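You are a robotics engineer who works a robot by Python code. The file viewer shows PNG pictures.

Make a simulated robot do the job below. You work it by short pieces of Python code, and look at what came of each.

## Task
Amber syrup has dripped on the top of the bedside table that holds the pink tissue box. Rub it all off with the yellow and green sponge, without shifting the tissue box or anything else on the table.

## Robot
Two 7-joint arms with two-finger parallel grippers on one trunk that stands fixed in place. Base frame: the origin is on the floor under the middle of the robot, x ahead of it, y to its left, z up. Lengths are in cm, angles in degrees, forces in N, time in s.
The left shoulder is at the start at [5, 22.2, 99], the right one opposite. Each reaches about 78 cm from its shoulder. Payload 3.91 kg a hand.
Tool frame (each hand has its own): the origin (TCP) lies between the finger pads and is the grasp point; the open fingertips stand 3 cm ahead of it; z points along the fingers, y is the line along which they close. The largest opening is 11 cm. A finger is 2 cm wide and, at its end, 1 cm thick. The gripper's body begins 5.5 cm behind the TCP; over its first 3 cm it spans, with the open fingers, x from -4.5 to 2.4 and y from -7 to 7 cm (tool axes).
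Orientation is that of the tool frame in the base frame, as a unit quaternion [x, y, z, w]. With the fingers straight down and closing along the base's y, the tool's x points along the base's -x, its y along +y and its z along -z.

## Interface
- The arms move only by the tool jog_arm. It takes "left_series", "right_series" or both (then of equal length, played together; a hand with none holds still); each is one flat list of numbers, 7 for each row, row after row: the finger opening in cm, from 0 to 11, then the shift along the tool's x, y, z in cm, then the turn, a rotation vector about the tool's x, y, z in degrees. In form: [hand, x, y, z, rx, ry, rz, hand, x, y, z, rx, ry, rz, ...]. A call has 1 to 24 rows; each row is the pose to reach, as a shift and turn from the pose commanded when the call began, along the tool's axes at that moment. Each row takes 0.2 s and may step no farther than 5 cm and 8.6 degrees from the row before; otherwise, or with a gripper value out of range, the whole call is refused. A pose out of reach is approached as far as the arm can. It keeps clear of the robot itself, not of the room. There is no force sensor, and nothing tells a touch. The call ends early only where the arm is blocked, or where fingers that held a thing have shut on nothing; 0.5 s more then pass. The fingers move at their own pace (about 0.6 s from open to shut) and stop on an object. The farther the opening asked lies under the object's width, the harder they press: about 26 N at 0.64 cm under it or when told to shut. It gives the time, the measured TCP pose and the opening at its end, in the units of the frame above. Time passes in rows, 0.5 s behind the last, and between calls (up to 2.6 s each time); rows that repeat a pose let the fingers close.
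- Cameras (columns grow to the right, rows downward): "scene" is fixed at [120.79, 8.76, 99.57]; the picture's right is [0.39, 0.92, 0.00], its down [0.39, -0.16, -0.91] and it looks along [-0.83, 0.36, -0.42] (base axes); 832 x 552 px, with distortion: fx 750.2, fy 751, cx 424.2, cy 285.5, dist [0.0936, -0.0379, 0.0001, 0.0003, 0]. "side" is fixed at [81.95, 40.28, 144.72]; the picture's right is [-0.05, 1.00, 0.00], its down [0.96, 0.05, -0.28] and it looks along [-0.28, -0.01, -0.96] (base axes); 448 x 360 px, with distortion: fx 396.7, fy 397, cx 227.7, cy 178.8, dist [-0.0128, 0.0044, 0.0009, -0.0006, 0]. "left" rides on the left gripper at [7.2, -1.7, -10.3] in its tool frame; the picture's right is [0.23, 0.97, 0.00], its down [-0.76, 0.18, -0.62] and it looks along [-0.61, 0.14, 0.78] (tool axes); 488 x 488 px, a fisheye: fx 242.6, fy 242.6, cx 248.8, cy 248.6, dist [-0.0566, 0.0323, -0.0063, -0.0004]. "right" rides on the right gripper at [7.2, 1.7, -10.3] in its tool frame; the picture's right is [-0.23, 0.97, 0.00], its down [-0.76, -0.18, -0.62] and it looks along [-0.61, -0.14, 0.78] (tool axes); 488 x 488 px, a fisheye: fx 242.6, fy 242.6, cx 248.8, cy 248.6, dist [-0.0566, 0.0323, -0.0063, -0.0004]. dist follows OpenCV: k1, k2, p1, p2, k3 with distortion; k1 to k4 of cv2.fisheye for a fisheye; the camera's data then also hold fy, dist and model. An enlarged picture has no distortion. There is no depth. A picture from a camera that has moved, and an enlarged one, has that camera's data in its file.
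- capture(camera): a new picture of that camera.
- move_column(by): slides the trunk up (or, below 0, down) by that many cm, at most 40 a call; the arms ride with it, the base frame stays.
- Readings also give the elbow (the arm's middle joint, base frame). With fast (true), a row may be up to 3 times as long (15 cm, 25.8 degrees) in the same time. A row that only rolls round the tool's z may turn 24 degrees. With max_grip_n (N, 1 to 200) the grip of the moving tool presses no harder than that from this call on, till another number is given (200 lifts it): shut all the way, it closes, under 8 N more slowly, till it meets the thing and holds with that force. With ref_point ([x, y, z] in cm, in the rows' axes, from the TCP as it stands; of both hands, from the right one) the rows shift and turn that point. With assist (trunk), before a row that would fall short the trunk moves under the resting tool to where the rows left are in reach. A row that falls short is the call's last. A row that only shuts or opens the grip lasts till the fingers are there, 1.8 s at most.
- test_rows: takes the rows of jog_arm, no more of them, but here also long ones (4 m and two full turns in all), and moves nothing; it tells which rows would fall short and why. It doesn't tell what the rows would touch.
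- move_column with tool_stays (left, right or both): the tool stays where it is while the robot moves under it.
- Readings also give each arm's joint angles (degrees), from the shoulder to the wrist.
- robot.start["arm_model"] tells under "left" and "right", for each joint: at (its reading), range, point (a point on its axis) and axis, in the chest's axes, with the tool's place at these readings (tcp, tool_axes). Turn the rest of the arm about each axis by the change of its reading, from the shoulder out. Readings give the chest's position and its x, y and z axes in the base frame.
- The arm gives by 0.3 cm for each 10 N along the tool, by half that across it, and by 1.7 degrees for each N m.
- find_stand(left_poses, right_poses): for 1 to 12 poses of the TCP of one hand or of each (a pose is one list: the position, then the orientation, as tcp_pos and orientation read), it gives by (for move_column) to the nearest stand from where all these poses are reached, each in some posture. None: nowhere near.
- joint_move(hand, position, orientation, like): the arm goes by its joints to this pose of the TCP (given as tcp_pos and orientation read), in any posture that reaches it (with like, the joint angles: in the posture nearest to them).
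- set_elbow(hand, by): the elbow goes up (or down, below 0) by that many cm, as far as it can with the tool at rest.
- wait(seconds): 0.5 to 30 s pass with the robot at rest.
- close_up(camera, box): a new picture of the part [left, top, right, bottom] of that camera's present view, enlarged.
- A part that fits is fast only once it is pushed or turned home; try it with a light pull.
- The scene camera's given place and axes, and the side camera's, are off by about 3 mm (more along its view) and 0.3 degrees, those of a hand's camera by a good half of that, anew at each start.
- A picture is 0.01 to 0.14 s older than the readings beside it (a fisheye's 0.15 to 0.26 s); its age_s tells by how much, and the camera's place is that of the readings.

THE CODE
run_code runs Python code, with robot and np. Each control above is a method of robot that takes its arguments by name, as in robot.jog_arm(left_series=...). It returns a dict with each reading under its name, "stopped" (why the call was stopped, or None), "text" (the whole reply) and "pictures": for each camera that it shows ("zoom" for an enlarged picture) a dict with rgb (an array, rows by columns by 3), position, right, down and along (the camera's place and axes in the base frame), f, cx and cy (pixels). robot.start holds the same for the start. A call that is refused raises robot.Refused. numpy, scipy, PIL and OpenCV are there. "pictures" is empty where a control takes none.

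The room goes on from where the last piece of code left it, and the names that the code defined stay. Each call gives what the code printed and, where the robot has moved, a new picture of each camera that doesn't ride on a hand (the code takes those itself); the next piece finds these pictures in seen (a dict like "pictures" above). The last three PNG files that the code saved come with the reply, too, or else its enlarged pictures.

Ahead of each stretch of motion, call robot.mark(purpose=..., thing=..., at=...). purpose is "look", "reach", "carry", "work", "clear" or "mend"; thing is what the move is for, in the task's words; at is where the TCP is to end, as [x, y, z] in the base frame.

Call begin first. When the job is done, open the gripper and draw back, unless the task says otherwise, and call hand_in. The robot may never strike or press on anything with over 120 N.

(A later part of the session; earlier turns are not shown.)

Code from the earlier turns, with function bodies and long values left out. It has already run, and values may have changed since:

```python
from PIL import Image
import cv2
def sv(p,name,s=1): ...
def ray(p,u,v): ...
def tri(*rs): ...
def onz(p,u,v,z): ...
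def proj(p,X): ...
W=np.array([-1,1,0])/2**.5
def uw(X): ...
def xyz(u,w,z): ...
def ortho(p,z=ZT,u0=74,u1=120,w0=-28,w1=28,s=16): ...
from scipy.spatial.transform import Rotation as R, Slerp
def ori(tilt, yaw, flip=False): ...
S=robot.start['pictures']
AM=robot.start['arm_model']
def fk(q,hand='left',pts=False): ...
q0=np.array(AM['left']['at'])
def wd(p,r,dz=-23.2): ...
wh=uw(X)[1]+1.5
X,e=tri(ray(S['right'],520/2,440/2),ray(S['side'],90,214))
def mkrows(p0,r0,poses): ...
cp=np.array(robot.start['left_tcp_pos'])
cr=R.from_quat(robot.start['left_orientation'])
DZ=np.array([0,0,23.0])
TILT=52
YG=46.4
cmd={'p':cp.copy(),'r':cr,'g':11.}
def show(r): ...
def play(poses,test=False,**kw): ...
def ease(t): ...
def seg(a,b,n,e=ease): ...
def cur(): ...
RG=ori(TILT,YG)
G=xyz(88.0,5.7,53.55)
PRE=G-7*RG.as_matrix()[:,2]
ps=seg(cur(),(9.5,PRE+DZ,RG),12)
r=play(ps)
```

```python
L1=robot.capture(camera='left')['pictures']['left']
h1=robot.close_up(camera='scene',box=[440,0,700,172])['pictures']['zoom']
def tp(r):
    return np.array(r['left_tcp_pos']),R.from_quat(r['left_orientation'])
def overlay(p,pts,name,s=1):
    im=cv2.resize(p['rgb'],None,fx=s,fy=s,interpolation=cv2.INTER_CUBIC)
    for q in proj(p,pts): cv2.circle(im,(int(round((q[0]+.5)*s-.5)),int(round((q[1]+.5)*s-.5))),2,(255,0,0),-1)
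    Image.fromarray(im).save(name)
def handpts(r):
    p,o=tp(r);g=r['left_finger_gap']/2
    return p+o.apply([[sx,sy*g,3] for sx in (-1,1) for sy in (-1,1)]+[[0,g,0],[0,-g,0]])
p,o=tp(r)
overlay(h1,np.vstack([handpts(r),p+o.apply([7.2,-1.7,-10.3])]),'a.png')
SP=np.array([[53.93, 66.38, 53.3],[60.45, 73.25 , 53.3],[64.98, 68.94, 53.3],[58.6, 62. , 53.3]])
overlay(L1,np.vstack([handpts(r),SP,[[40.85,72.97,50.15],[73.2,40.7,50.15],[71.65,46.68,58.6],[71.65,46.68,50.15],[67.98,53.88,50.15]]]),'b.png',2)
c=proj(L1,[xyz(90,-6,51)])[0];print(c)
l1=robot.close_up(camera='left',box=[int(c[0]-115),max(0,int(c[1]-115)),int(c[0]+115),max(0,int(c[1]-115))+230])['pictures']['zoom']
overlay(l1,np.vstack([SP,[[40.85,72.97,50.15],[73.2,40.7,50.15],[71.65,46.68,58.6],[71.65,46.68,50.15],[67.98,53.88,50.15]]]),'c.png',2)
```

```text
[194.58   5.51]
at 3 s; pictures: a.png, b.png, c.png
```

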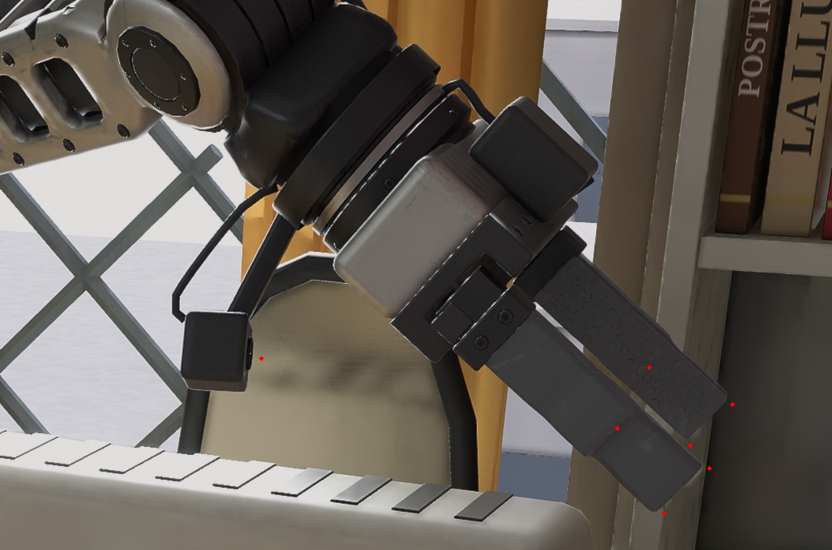

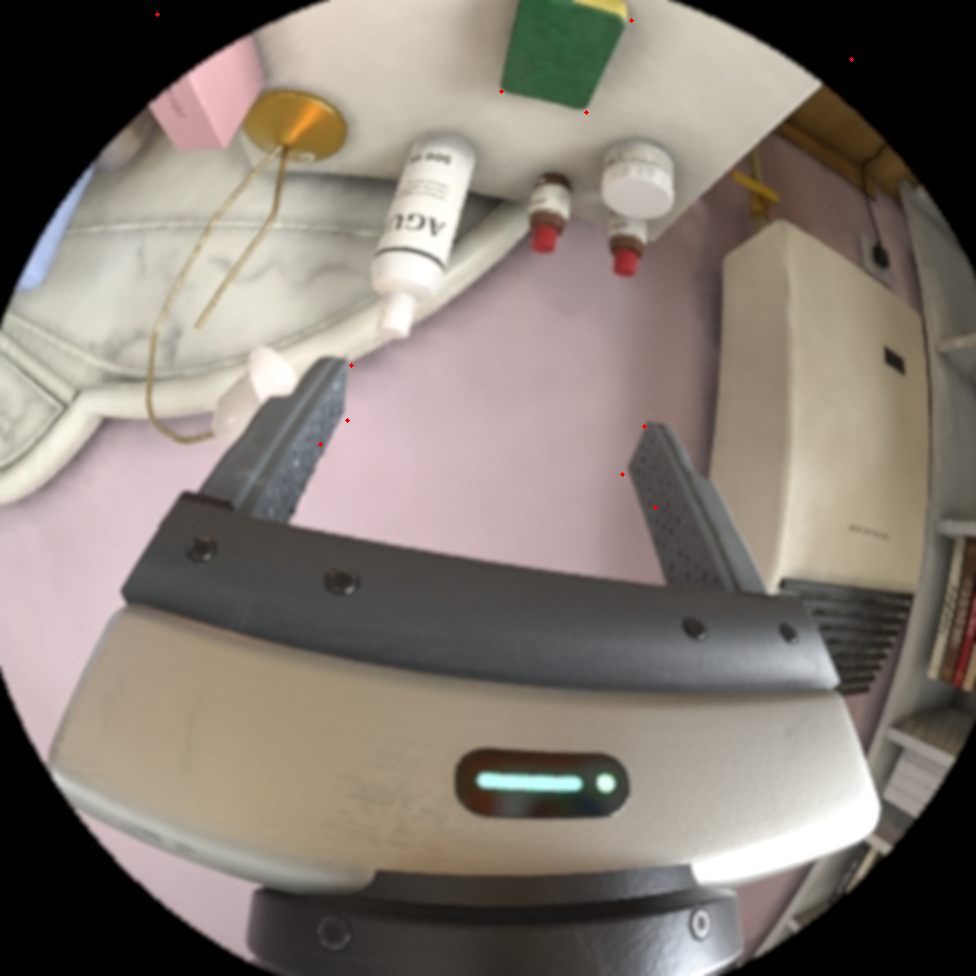

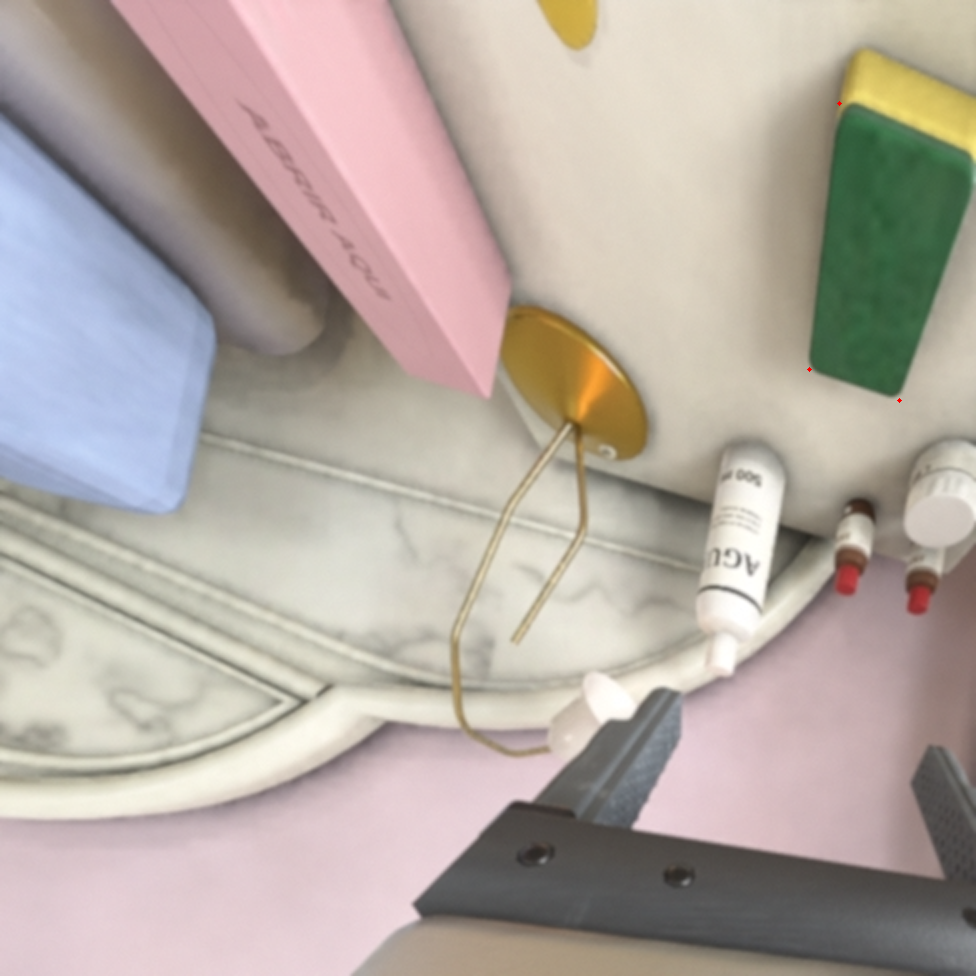

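```python
robot.mark(purpose='reach',thing='yellow and green sponge',at=[float(x) for x in G])
r=robot.move_column(by=-23.0)
cmd['p']=cmd['p']-DZ
print(r['text']);show(r)
L2=robot.capture(camera='left')['pictures']['left']
h2=robot.close_up(camera='scene',box=[520,250,760,409])['pictures']['zoom']
REF=np.vstack([SP,SP-[0,0,3.15],[[40.85,72.97,50.15],[73.2,40.7,50.15],[71.65,46.68,58.6],[71.65,46.68,50.15],[81.97,57.19,50.15],[81.97,57.19,58.6],[67.98,53.88,50.15]]])
overlay(h2,np.vstack([handpts(r),REF]),'a.png')
overlay(L2,np.vstack([handpts(r),REF]),'b.png',2)
c=proj(L2,[xyz(87,5.7,52)])[0]
l2=robot.close_up(camera='left',box=[int(c[0]-90),int(c[1]-80),int(c[0]+90),int(c[1]+100)])['pictures']['zoom']
overlay(l2,np.vstack([handpts(r),REF]),'c.png',2)
```

```text
time_s: 6.2
left_tcp_pos: [54.31, 62.23, 58.01]
left_orientation: [-0.354, 0.827, 0.173, 0.401]
left_finger_gap: 9.49
left_joint angles: [35.8, 57.9, -16.3, 74.1, 22.9, -64.5, 44.9]
left_elbow: [15.94, 46.61, 64.1]
right_tcp_pos: [39.81, 7.16, 56.24]
right_orientation: [0.0, 1.0, 0.0, 0.0]
right_finger_gap: 11.03
right_joint angles: [82.8, 1.7, -83.4, 86.3, -97.6, 95.9, -96.2]
right_elbow: [34.62, -21.08, 72.47]
trunk travel left (down, up): [-0.2, 48.0]
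chest position: [-0.0, -0.06, 75.97]
chest axes: [[1.0, 0.0, 0.0], [0.0, 1.0, 0.0], [0.0, 0.0, 1.0]]
stopped None t 6.2 tcp [54.31, 62.23, 58.01] uw [82.41  5.6  58.01] gap 9.49
 err [-0.08  0.04  0.15] [-0.09  0.21  0.1 ] q [35.8, 57.9, -16.3, 74.1, 22.9, -64.5, 44.9] elbow [15.94, 46.61, 64.1] chest [-0.0, -0.06, 75.97] [-0.2, 48.0]
at 6 s; pictures: scene, side, a.png, b.png, c.png
```

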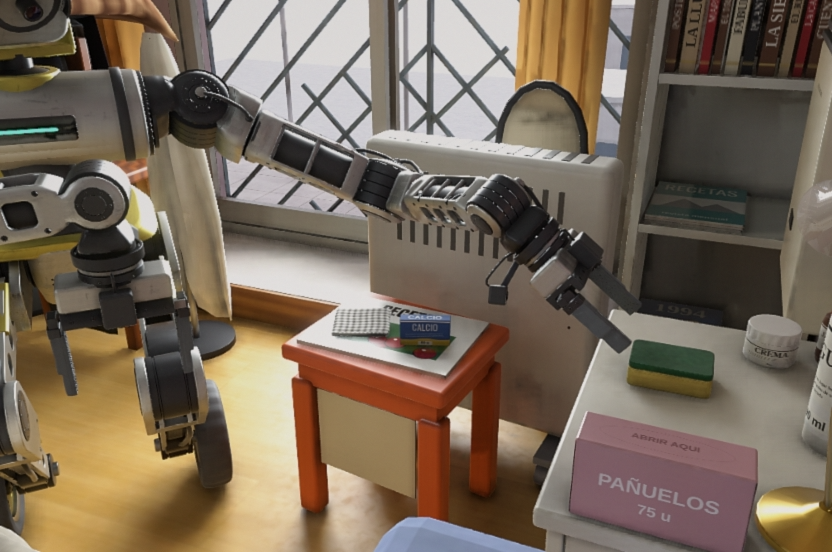

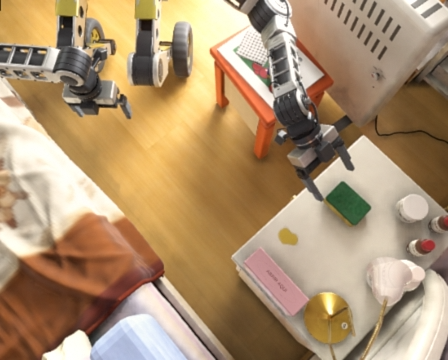

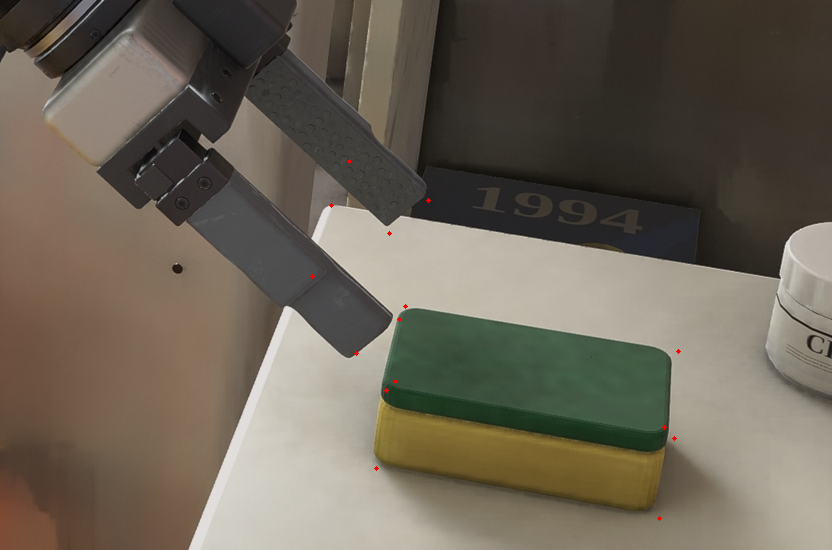

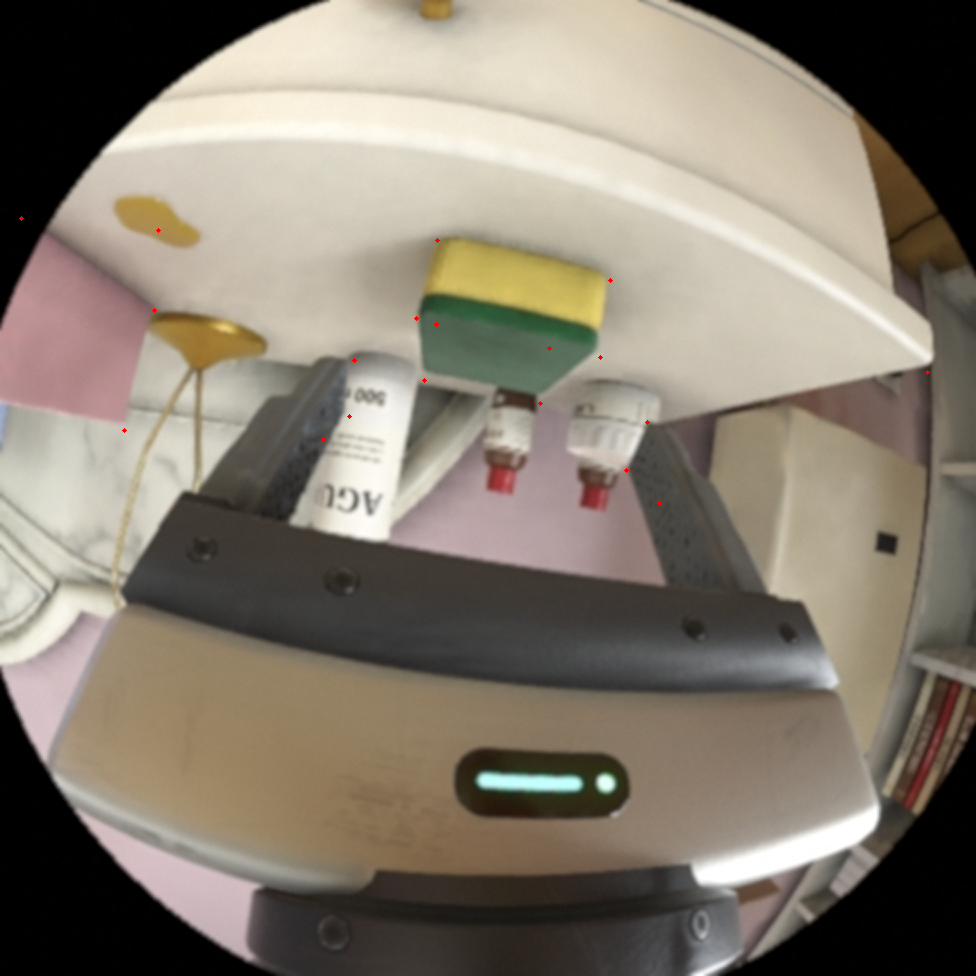

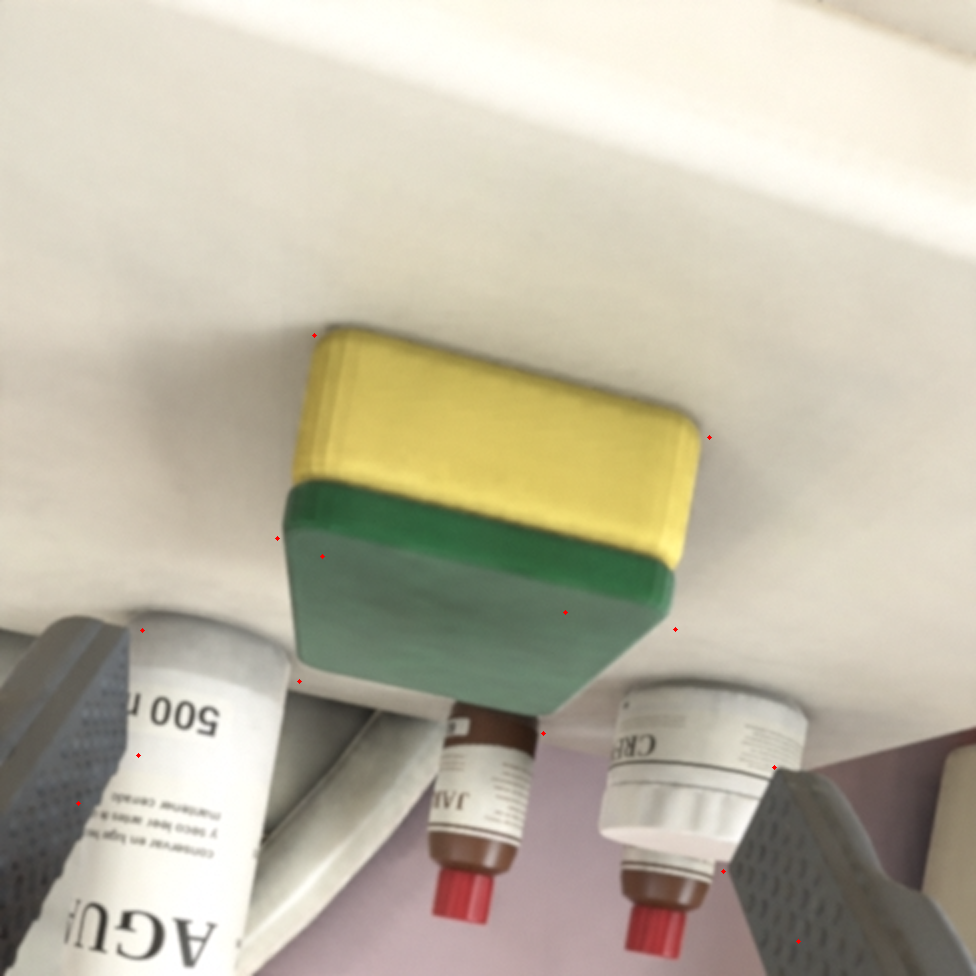

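```python
G=xyz(88.1,5.7,53.3)
robot.mark(purpose='reach',thing='yellow and green sponge',at=[float(x) for x in G])
ps=seg(cur(),(8.6,G,RG),5)+[(5.3,G,RG)]*2
r=play(ps)
def look(r,w):
    global Lh,hs,ss
    Lh=robot.capture(camera='left')['pictures']['left']
    c=proj(S['scene'],[xyz(87,w,53)])[0]
    hs=robot.close_up(camera='scene',box=[int(c[0]-105),int(c[1]-80),int(c[0]+105),int(c[1]+59)])['pictures']['zoom']
    ss=robot.close_up(camera='side',box=[225,160,385,289])['pictures']['zoom']
    sv(hs,'a.png');sv(ss,'b.png',2);sv(Lh,'c.png',2)
look(r,5.7);rG=r;LG=Lh
```

```text
stopped None t 8.3 tcp [58.29, 66.31, 53.41] uw [88.11  5.67 53.41] gap 5.47
 err [ 0.01 -0.03  0.11] [0.   0.09 0.17] q [48.8, 48.5, -20.6, 46.3, 19.8, -49.1, 34.9] elbow [21.66, 44.18, 64.27] chest [-0.0, -0.07, 75.97] [-0.2, 48.0]
at 8 s; pictures: scene, side, a.png, b.png, c.png
```

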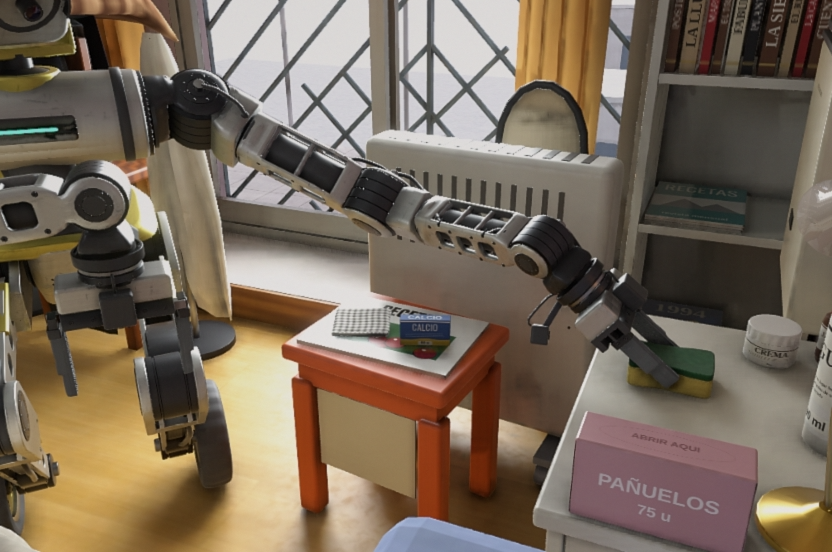

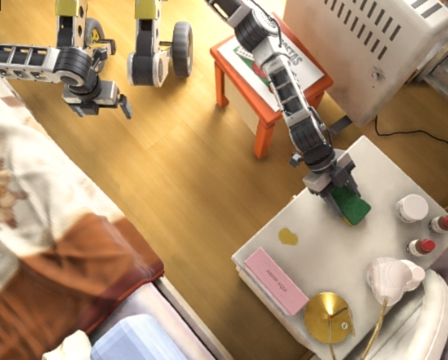

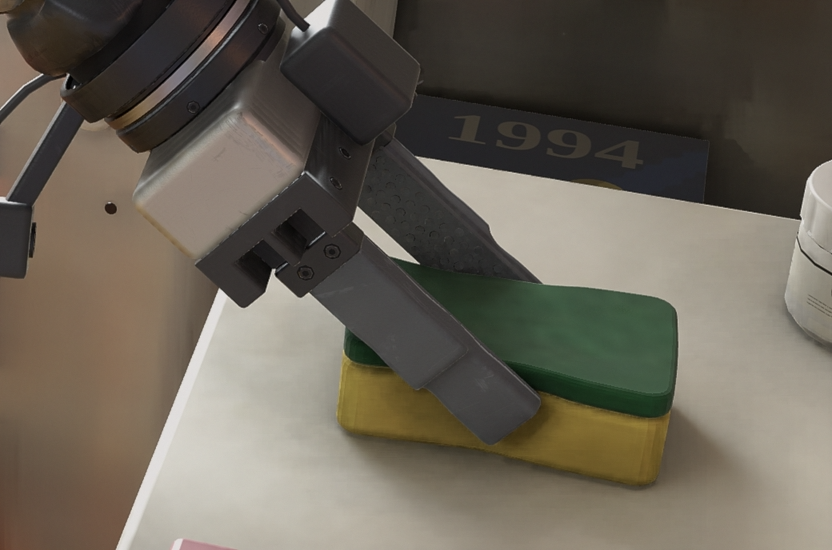

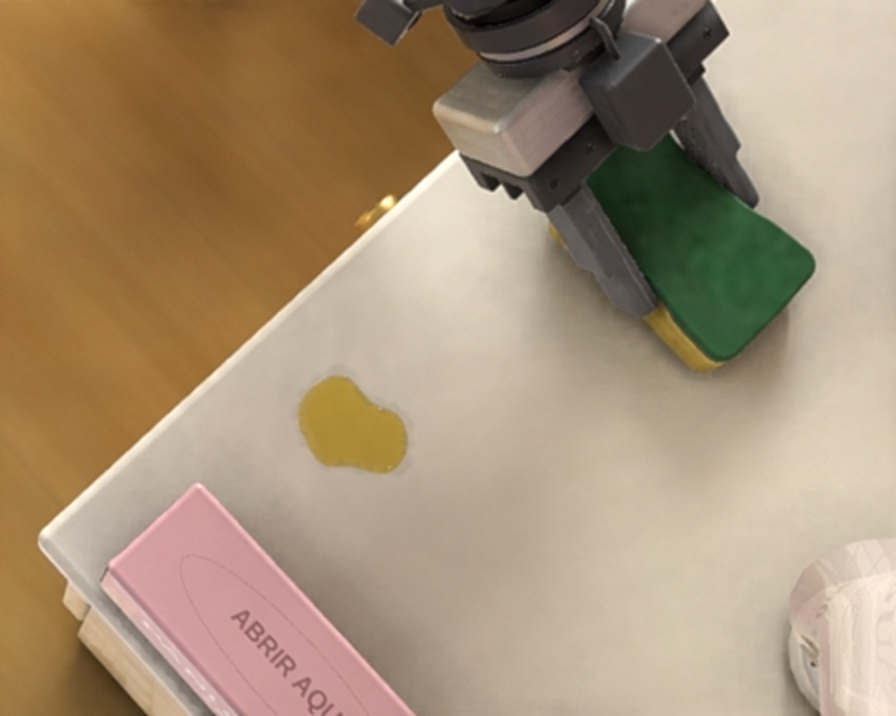

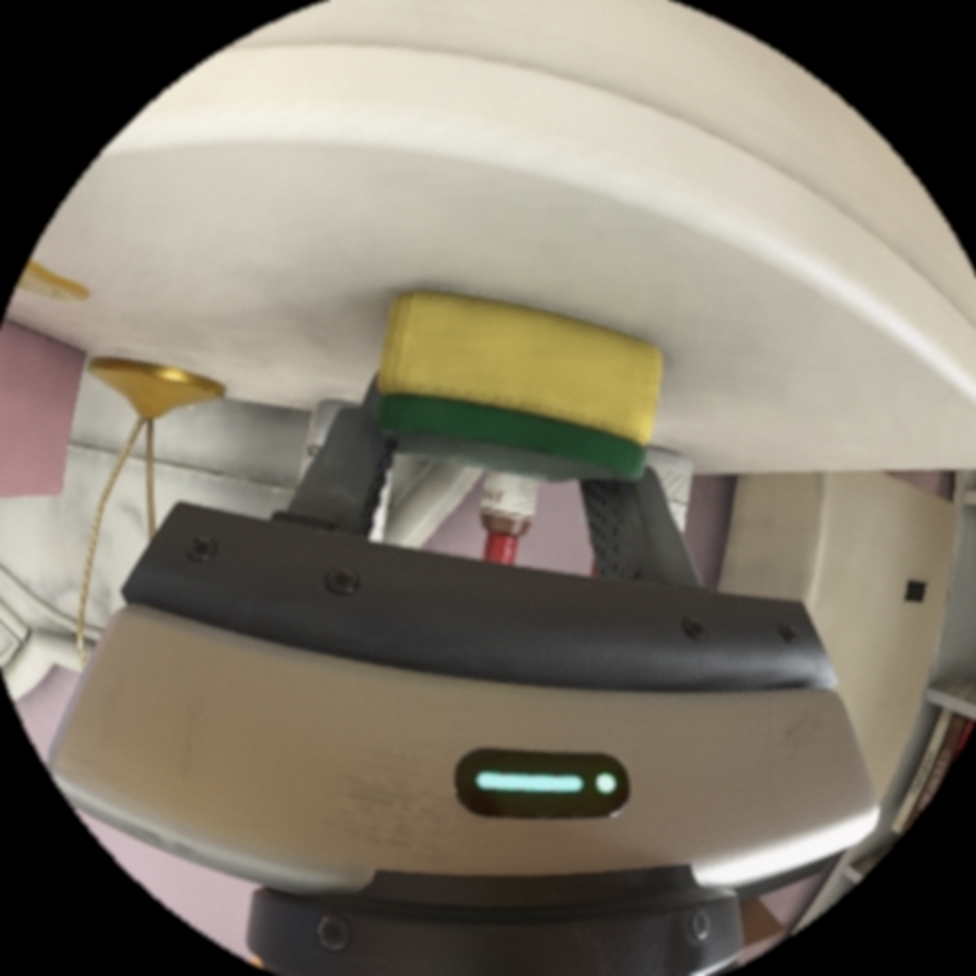

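```python
YW=33.;RW=ori(TILT,YW);GP=4.3
C=xyz(84.45,-9.6,53.3)
ZP=52.85
sl=Slerp([0,1],R.concatenate([RG,RW]))
fr=[0,0.05,0.22,0.46,0.70,0.89,0.98,1,1]
zz=[53.8,55.2,56.0,56.2,56.0,55.4,54.4,53.4,ZP]
ps=[(GP,np.r_[(G+(C-G)*f)[:2],z],sl(f)) for f,z in zip(fr,zz)]
print(play(ps,test=True))
robot.mark(purpose='carry',thing='yellow and green sponge',at=[float(x) for x in ps[-1][1]])
r=play(ps)
look(r,-9.6)
```

```text
every row is in reach
stopped stopped in row 4 (left hand): the held thing left the tool; the commanded pose is now the measured one t 9.5 tcp [60.98, 61.96, 56.2] uw [86.93  0.69 56.2 ] gap 4.48
 err [ 2.48 10.29  3.35] [-7.15  0.05 -5.91] q [51.1, 46.5, -21.4, 52.0, 19.5, -54.5, 34.2] elbow [22.29, 43.51, 64.23] chest [-0.0, -0.06, 75.97] [-0.2, 48.0]
at 9 s; pictures: scene, side, a.png, b.png, c.png
```

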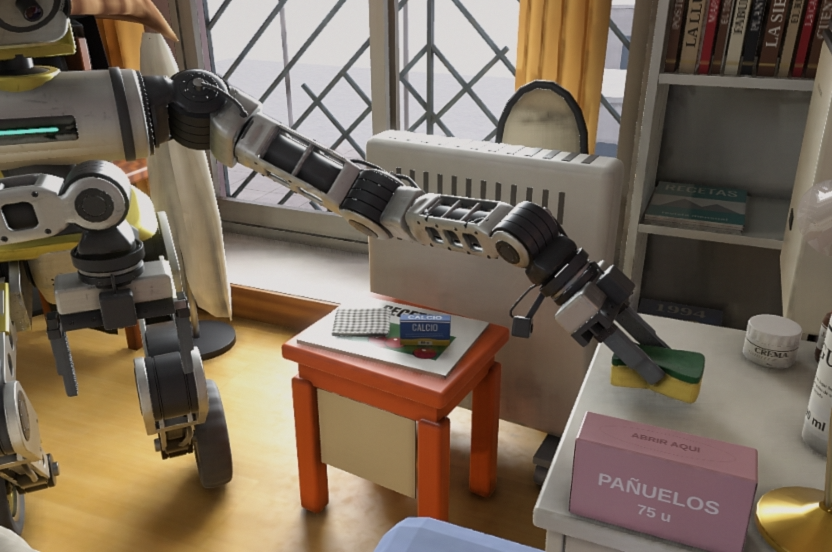

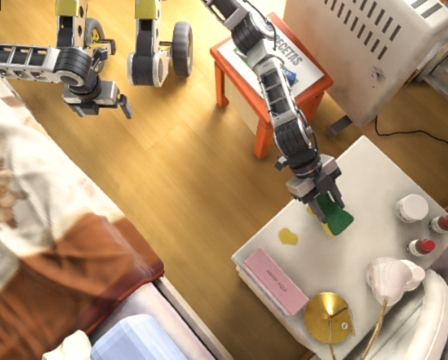

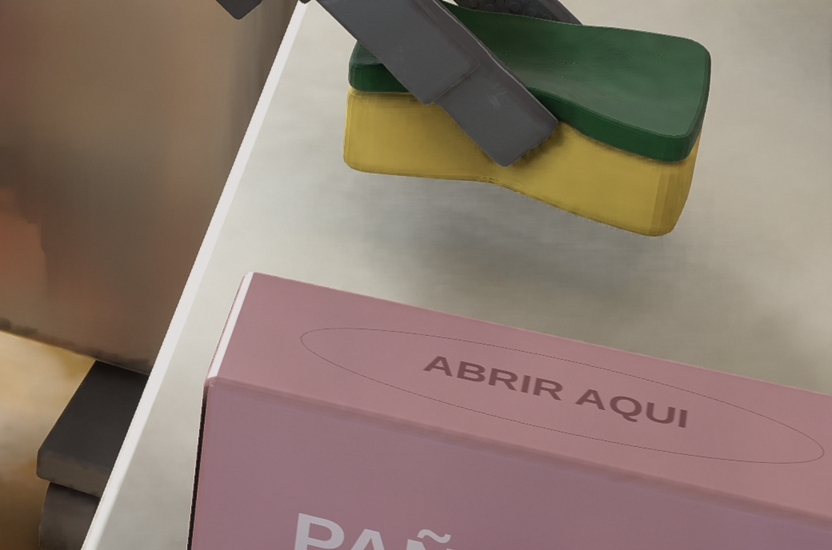

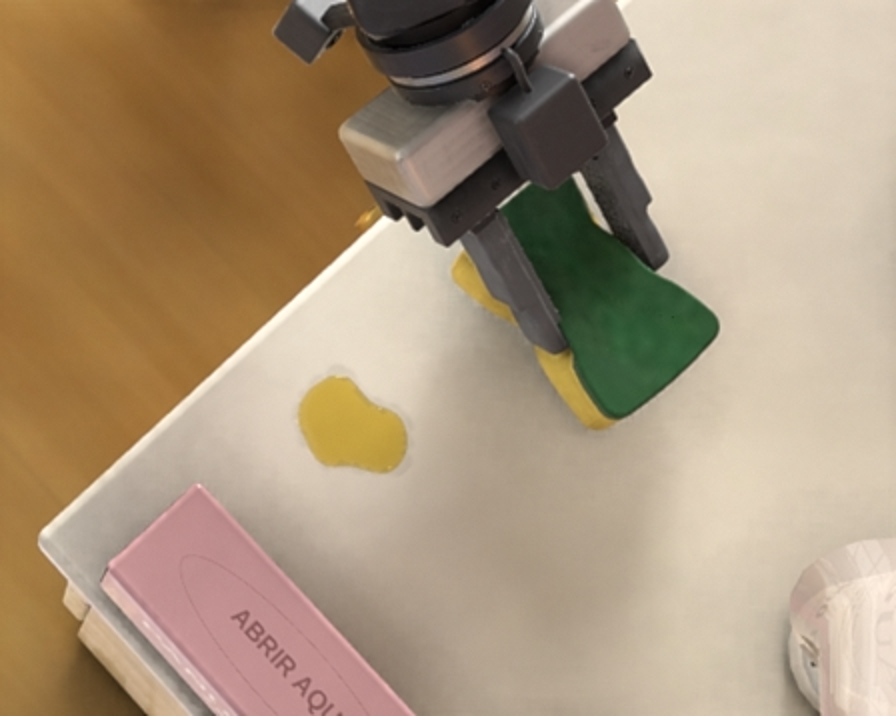

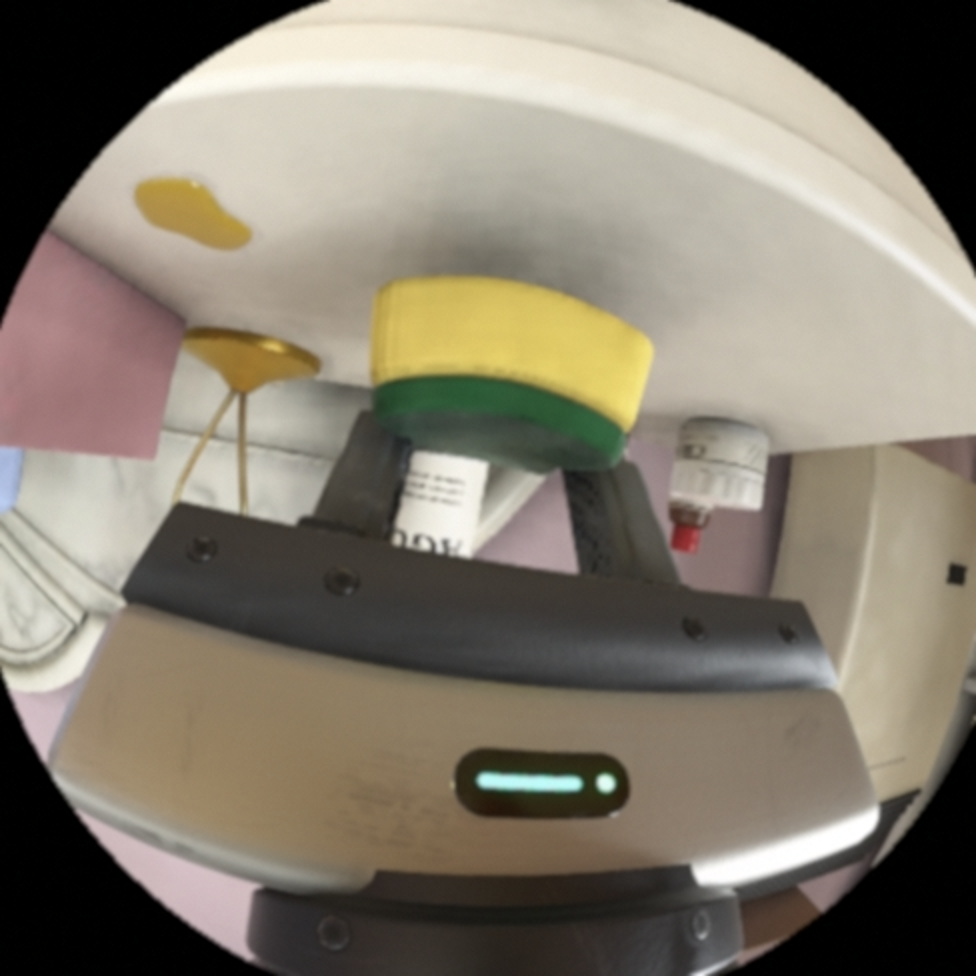

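```python
cmd['p'],cmd['r']=tp(r);cmd['g']=GP
a=cur();sl=Slerp([0,1],R.concatenate([a[2],RW]))
fr=[0.2,0.52,0.82,0.97,1,1]
zz=[56.15,55.9,55.3,54.3,53.4,ZP]
ps=[(GP,np.r_[(a[1]+(C-a[1])*f)[:2],z],sl(f)) for f,z in zip(fr,zz)]
robot.mark(purpose='carry',thing='yellow and green sponge',at=[float(x) for x in ps[-1][1]])
r=play(ps)
look(r,-9.6)
```

```text
stopped None t 11.1 tcp [66.57, 52.83, 53.29] uw [84.43 -9.72 53.29] gap 4.45
 err [-0.02 -0.12  0.44] [ 0.13 -0.29 -0.06] q [53.2, 36.8, -24.9, 48.9, 16.4, -50.2, 32.8] elbow [25.34, 39.34, 62.6] chest [-0.03, -0.08, 75.98] [-0.2, 48.0]
at 11 s; pictures: scene, side, a.png, b.png, c.png
```

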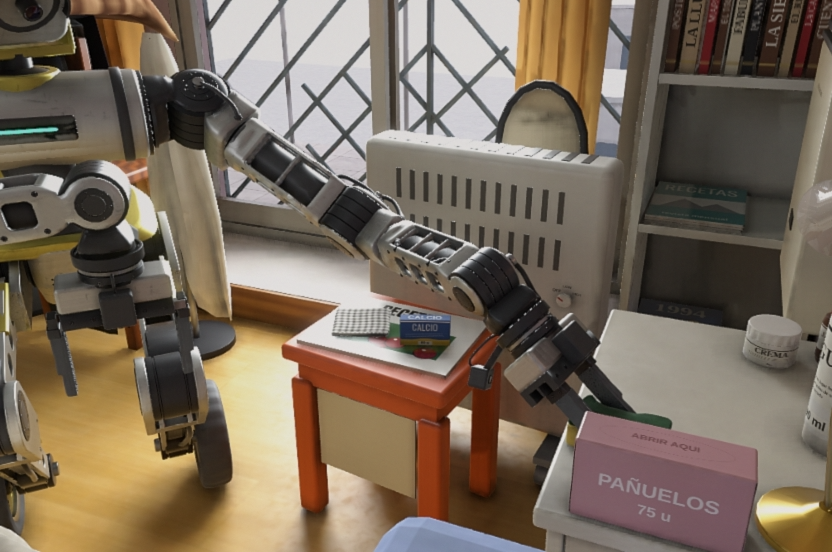

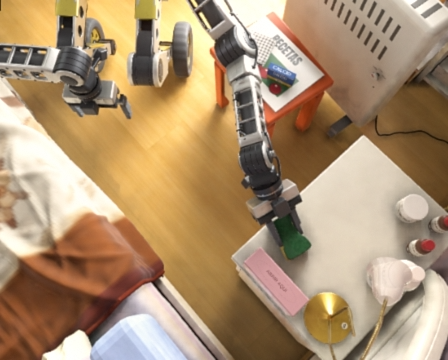

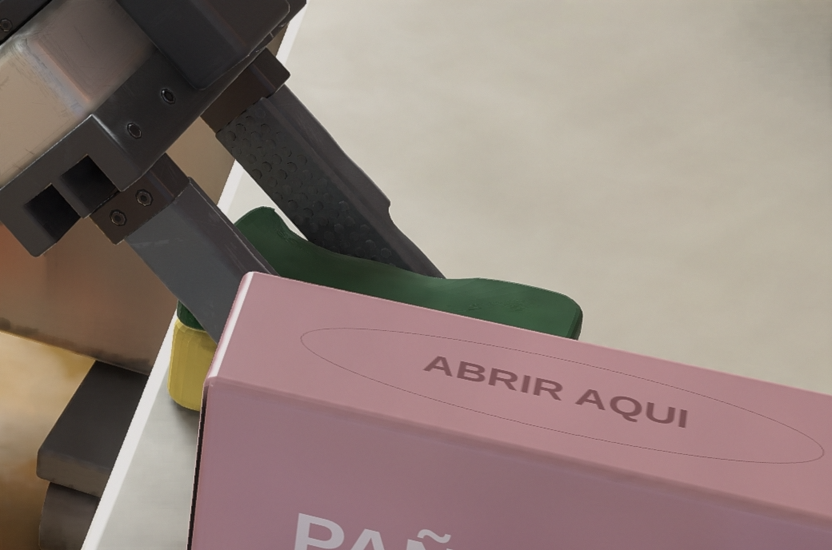

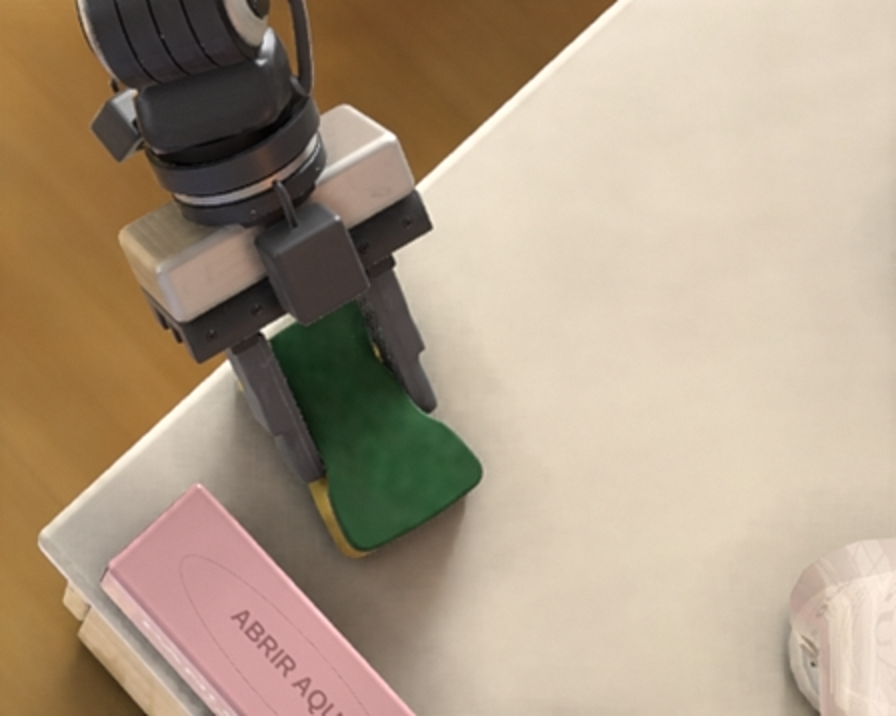

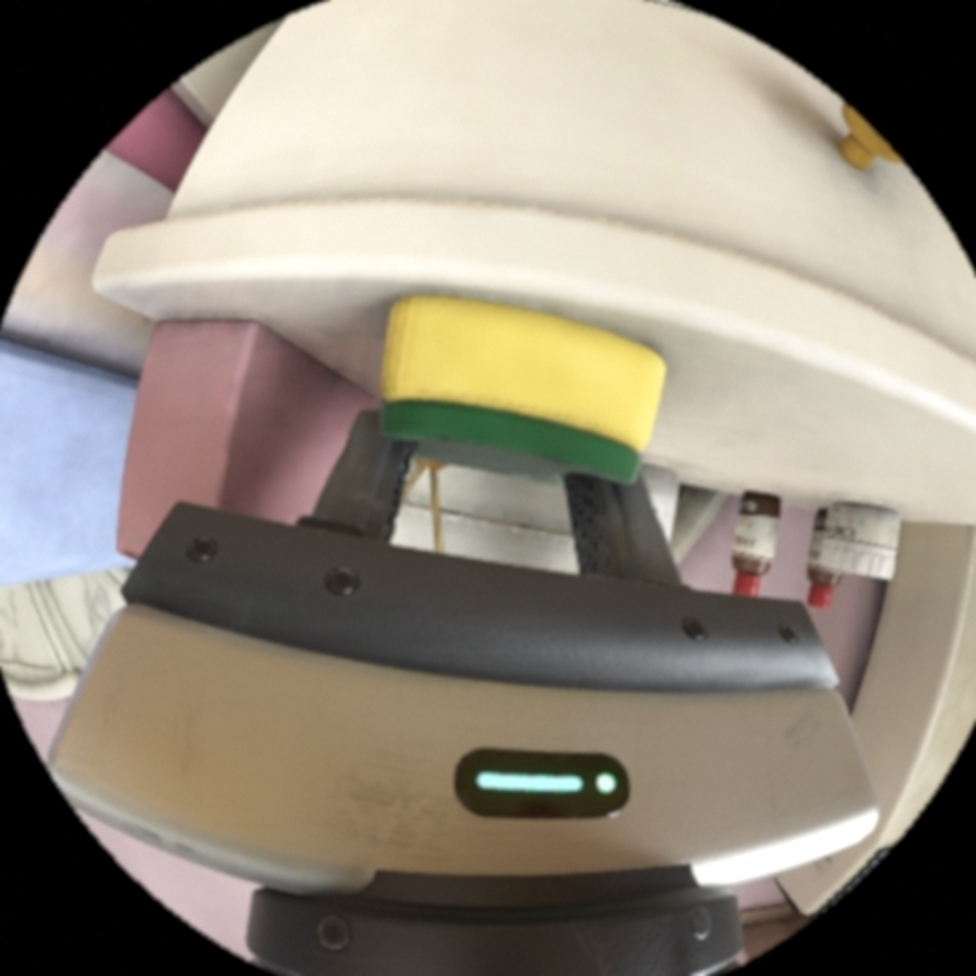

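```python
ZP=52.7
def wp(u,w,z=None): return (GP,xyz(u,w,ZP if z is None else z),RW)
def chain(pts,ns):
    out=[];a=cur()
    for b,n in zip(pts,ns):
        out+=seg(a,b,n,lambda t:t);a=b
    return out
pts=[wp(86.7,-9.7),wp(82.5,-9.7),wp(86.6,-10.3),wp(82.5,-9.8),wp(86.8,-9.2),wp(82.6,-8.6),wp(86.9,-9.1)]
ps=chain(pts,[2,3,3,3,3,3,3])
print(play(ps,test=True),max(wd(p,o) for g,p,o in ps))
robot.mark(purpose='work',thing='amber syrup on the bedside table',at=[float(x) for x in ps[-1][1]])
r=play(ps)
look(r,-9.6)
```

```text
every row is in reach 57.306109084724916
stopped None t 18.1 tcp [67.99, 54.86, 53.01] uw [86.87 -9.28 53.01] gap 4.45
 err [-0.03 -0.18  0.31] [ 0.26 -0.13  0.04] q [60.4, 34.1, -26.2, 34.5, 18.7, -43.2, 26.6] elbow [27.75, 38.04, 65.07] chest [-0.04, -0.09, 75.97] [-0.2, 48.0]
at 18 s; pictures: scene, side, a.png, b.png, c.png
```

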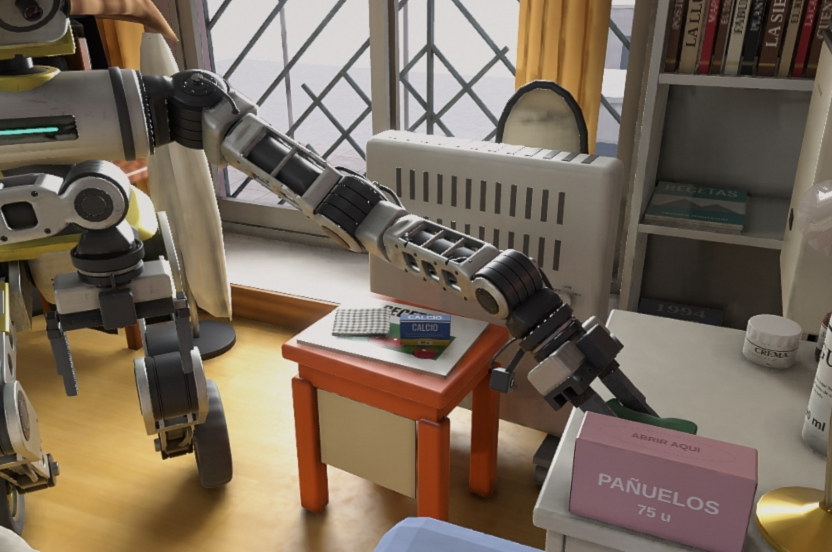

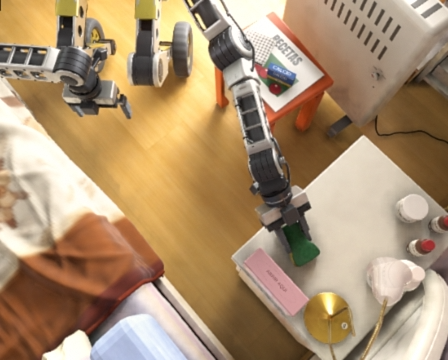

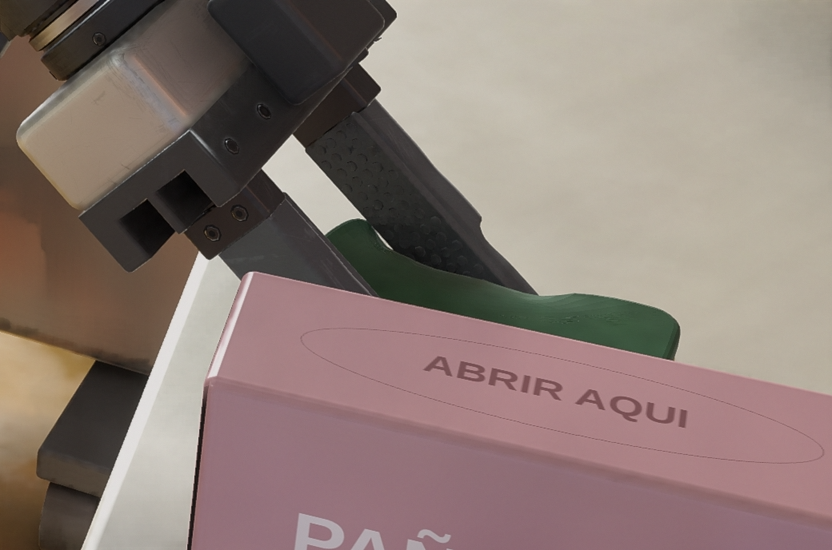

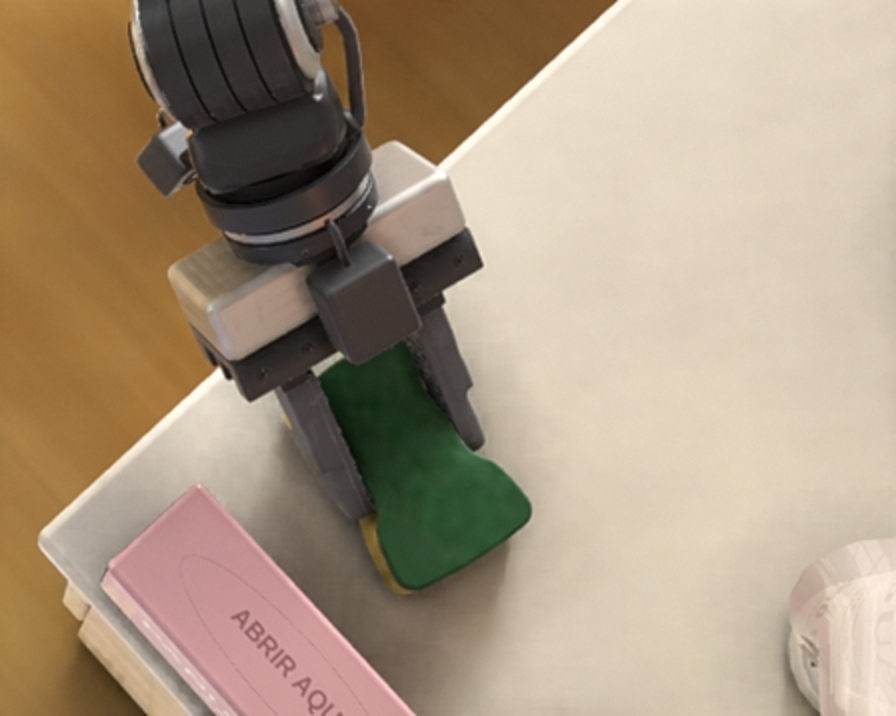

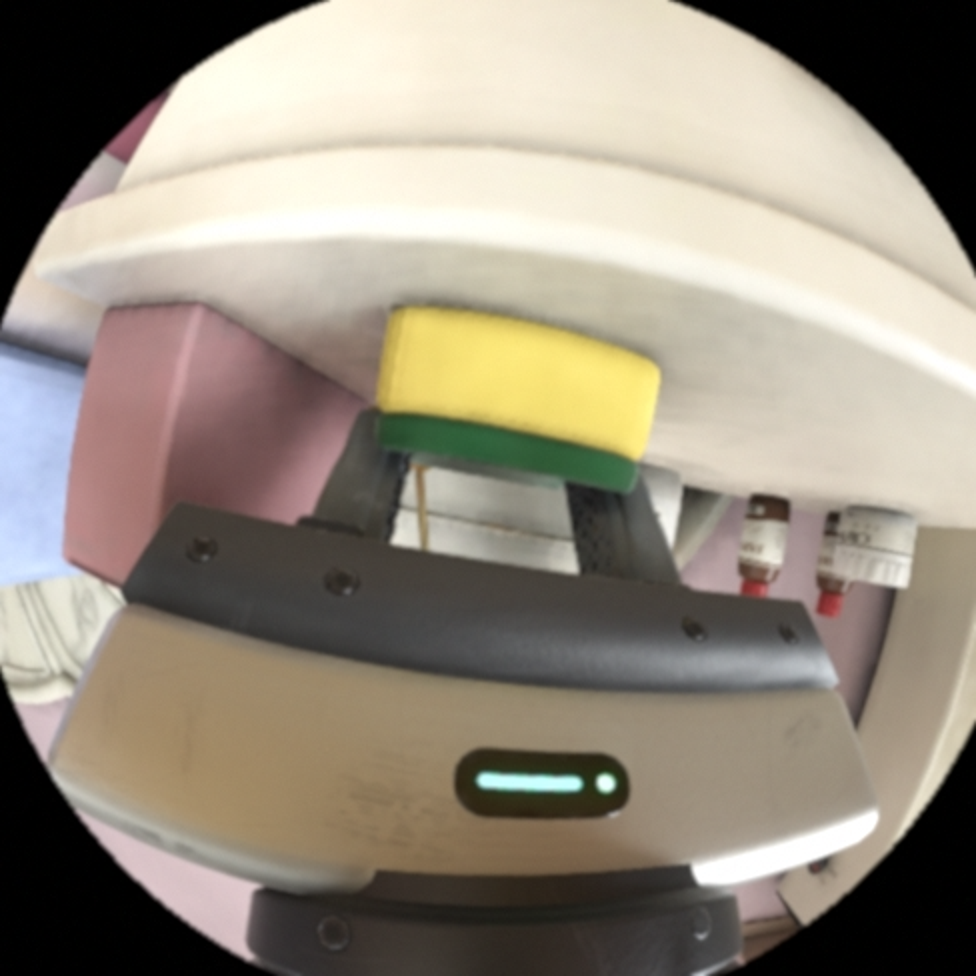

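```python
ps=[(GP,xyz(86.6,-8.9,54.2),RW),(GP,xyz(86.3,-7.2,55.2),ori(TILT,34)),(GP,xyz(86.3,-4.8,55.6),ori(TILT,36)),(GP,xyz(86.4,-3.0,55.7),ori(TILT,38))]
robot.mark(purpose='look',thing='amber syrup on the bedside table',at=[float(x) for x in ps[-1][1]])
r=play(ps)
look(r,-3)
def spot():
    global sz,lz
    sz=robot.close_up(camera='side',box=[250,207,325,267])['pictures']['zoom']
    c=proj(Lh,[xyz(86.2,-10,50)])[0]
    l=max(0,int(c[0]-70));t=max(0,int(c[1]-70))
    lz=robot.close_up(camera='left',box=[l,t,l+140,t+140])['pictures']['zoom']
spot();sv(sz,'b.png',2)
```

```text
stopped None t 19.2 tcp [63.26, 59.12, 55.65] uw [86.54 -2.93 55.65] gap 4.42
 err [ 0.14  0.07 -0.05] [0.25 0.13 0.12] q [52.9, 43.1, -22.4, 50.3, 19.6, -52.9, 31.2] elbow [24.11, 42.07, 64.03] chest [-0.0, -0.06, 75.97] [-0.2, 48.0]
at 19 s; pictures: scene, side, a.png, c.png, b.png
```

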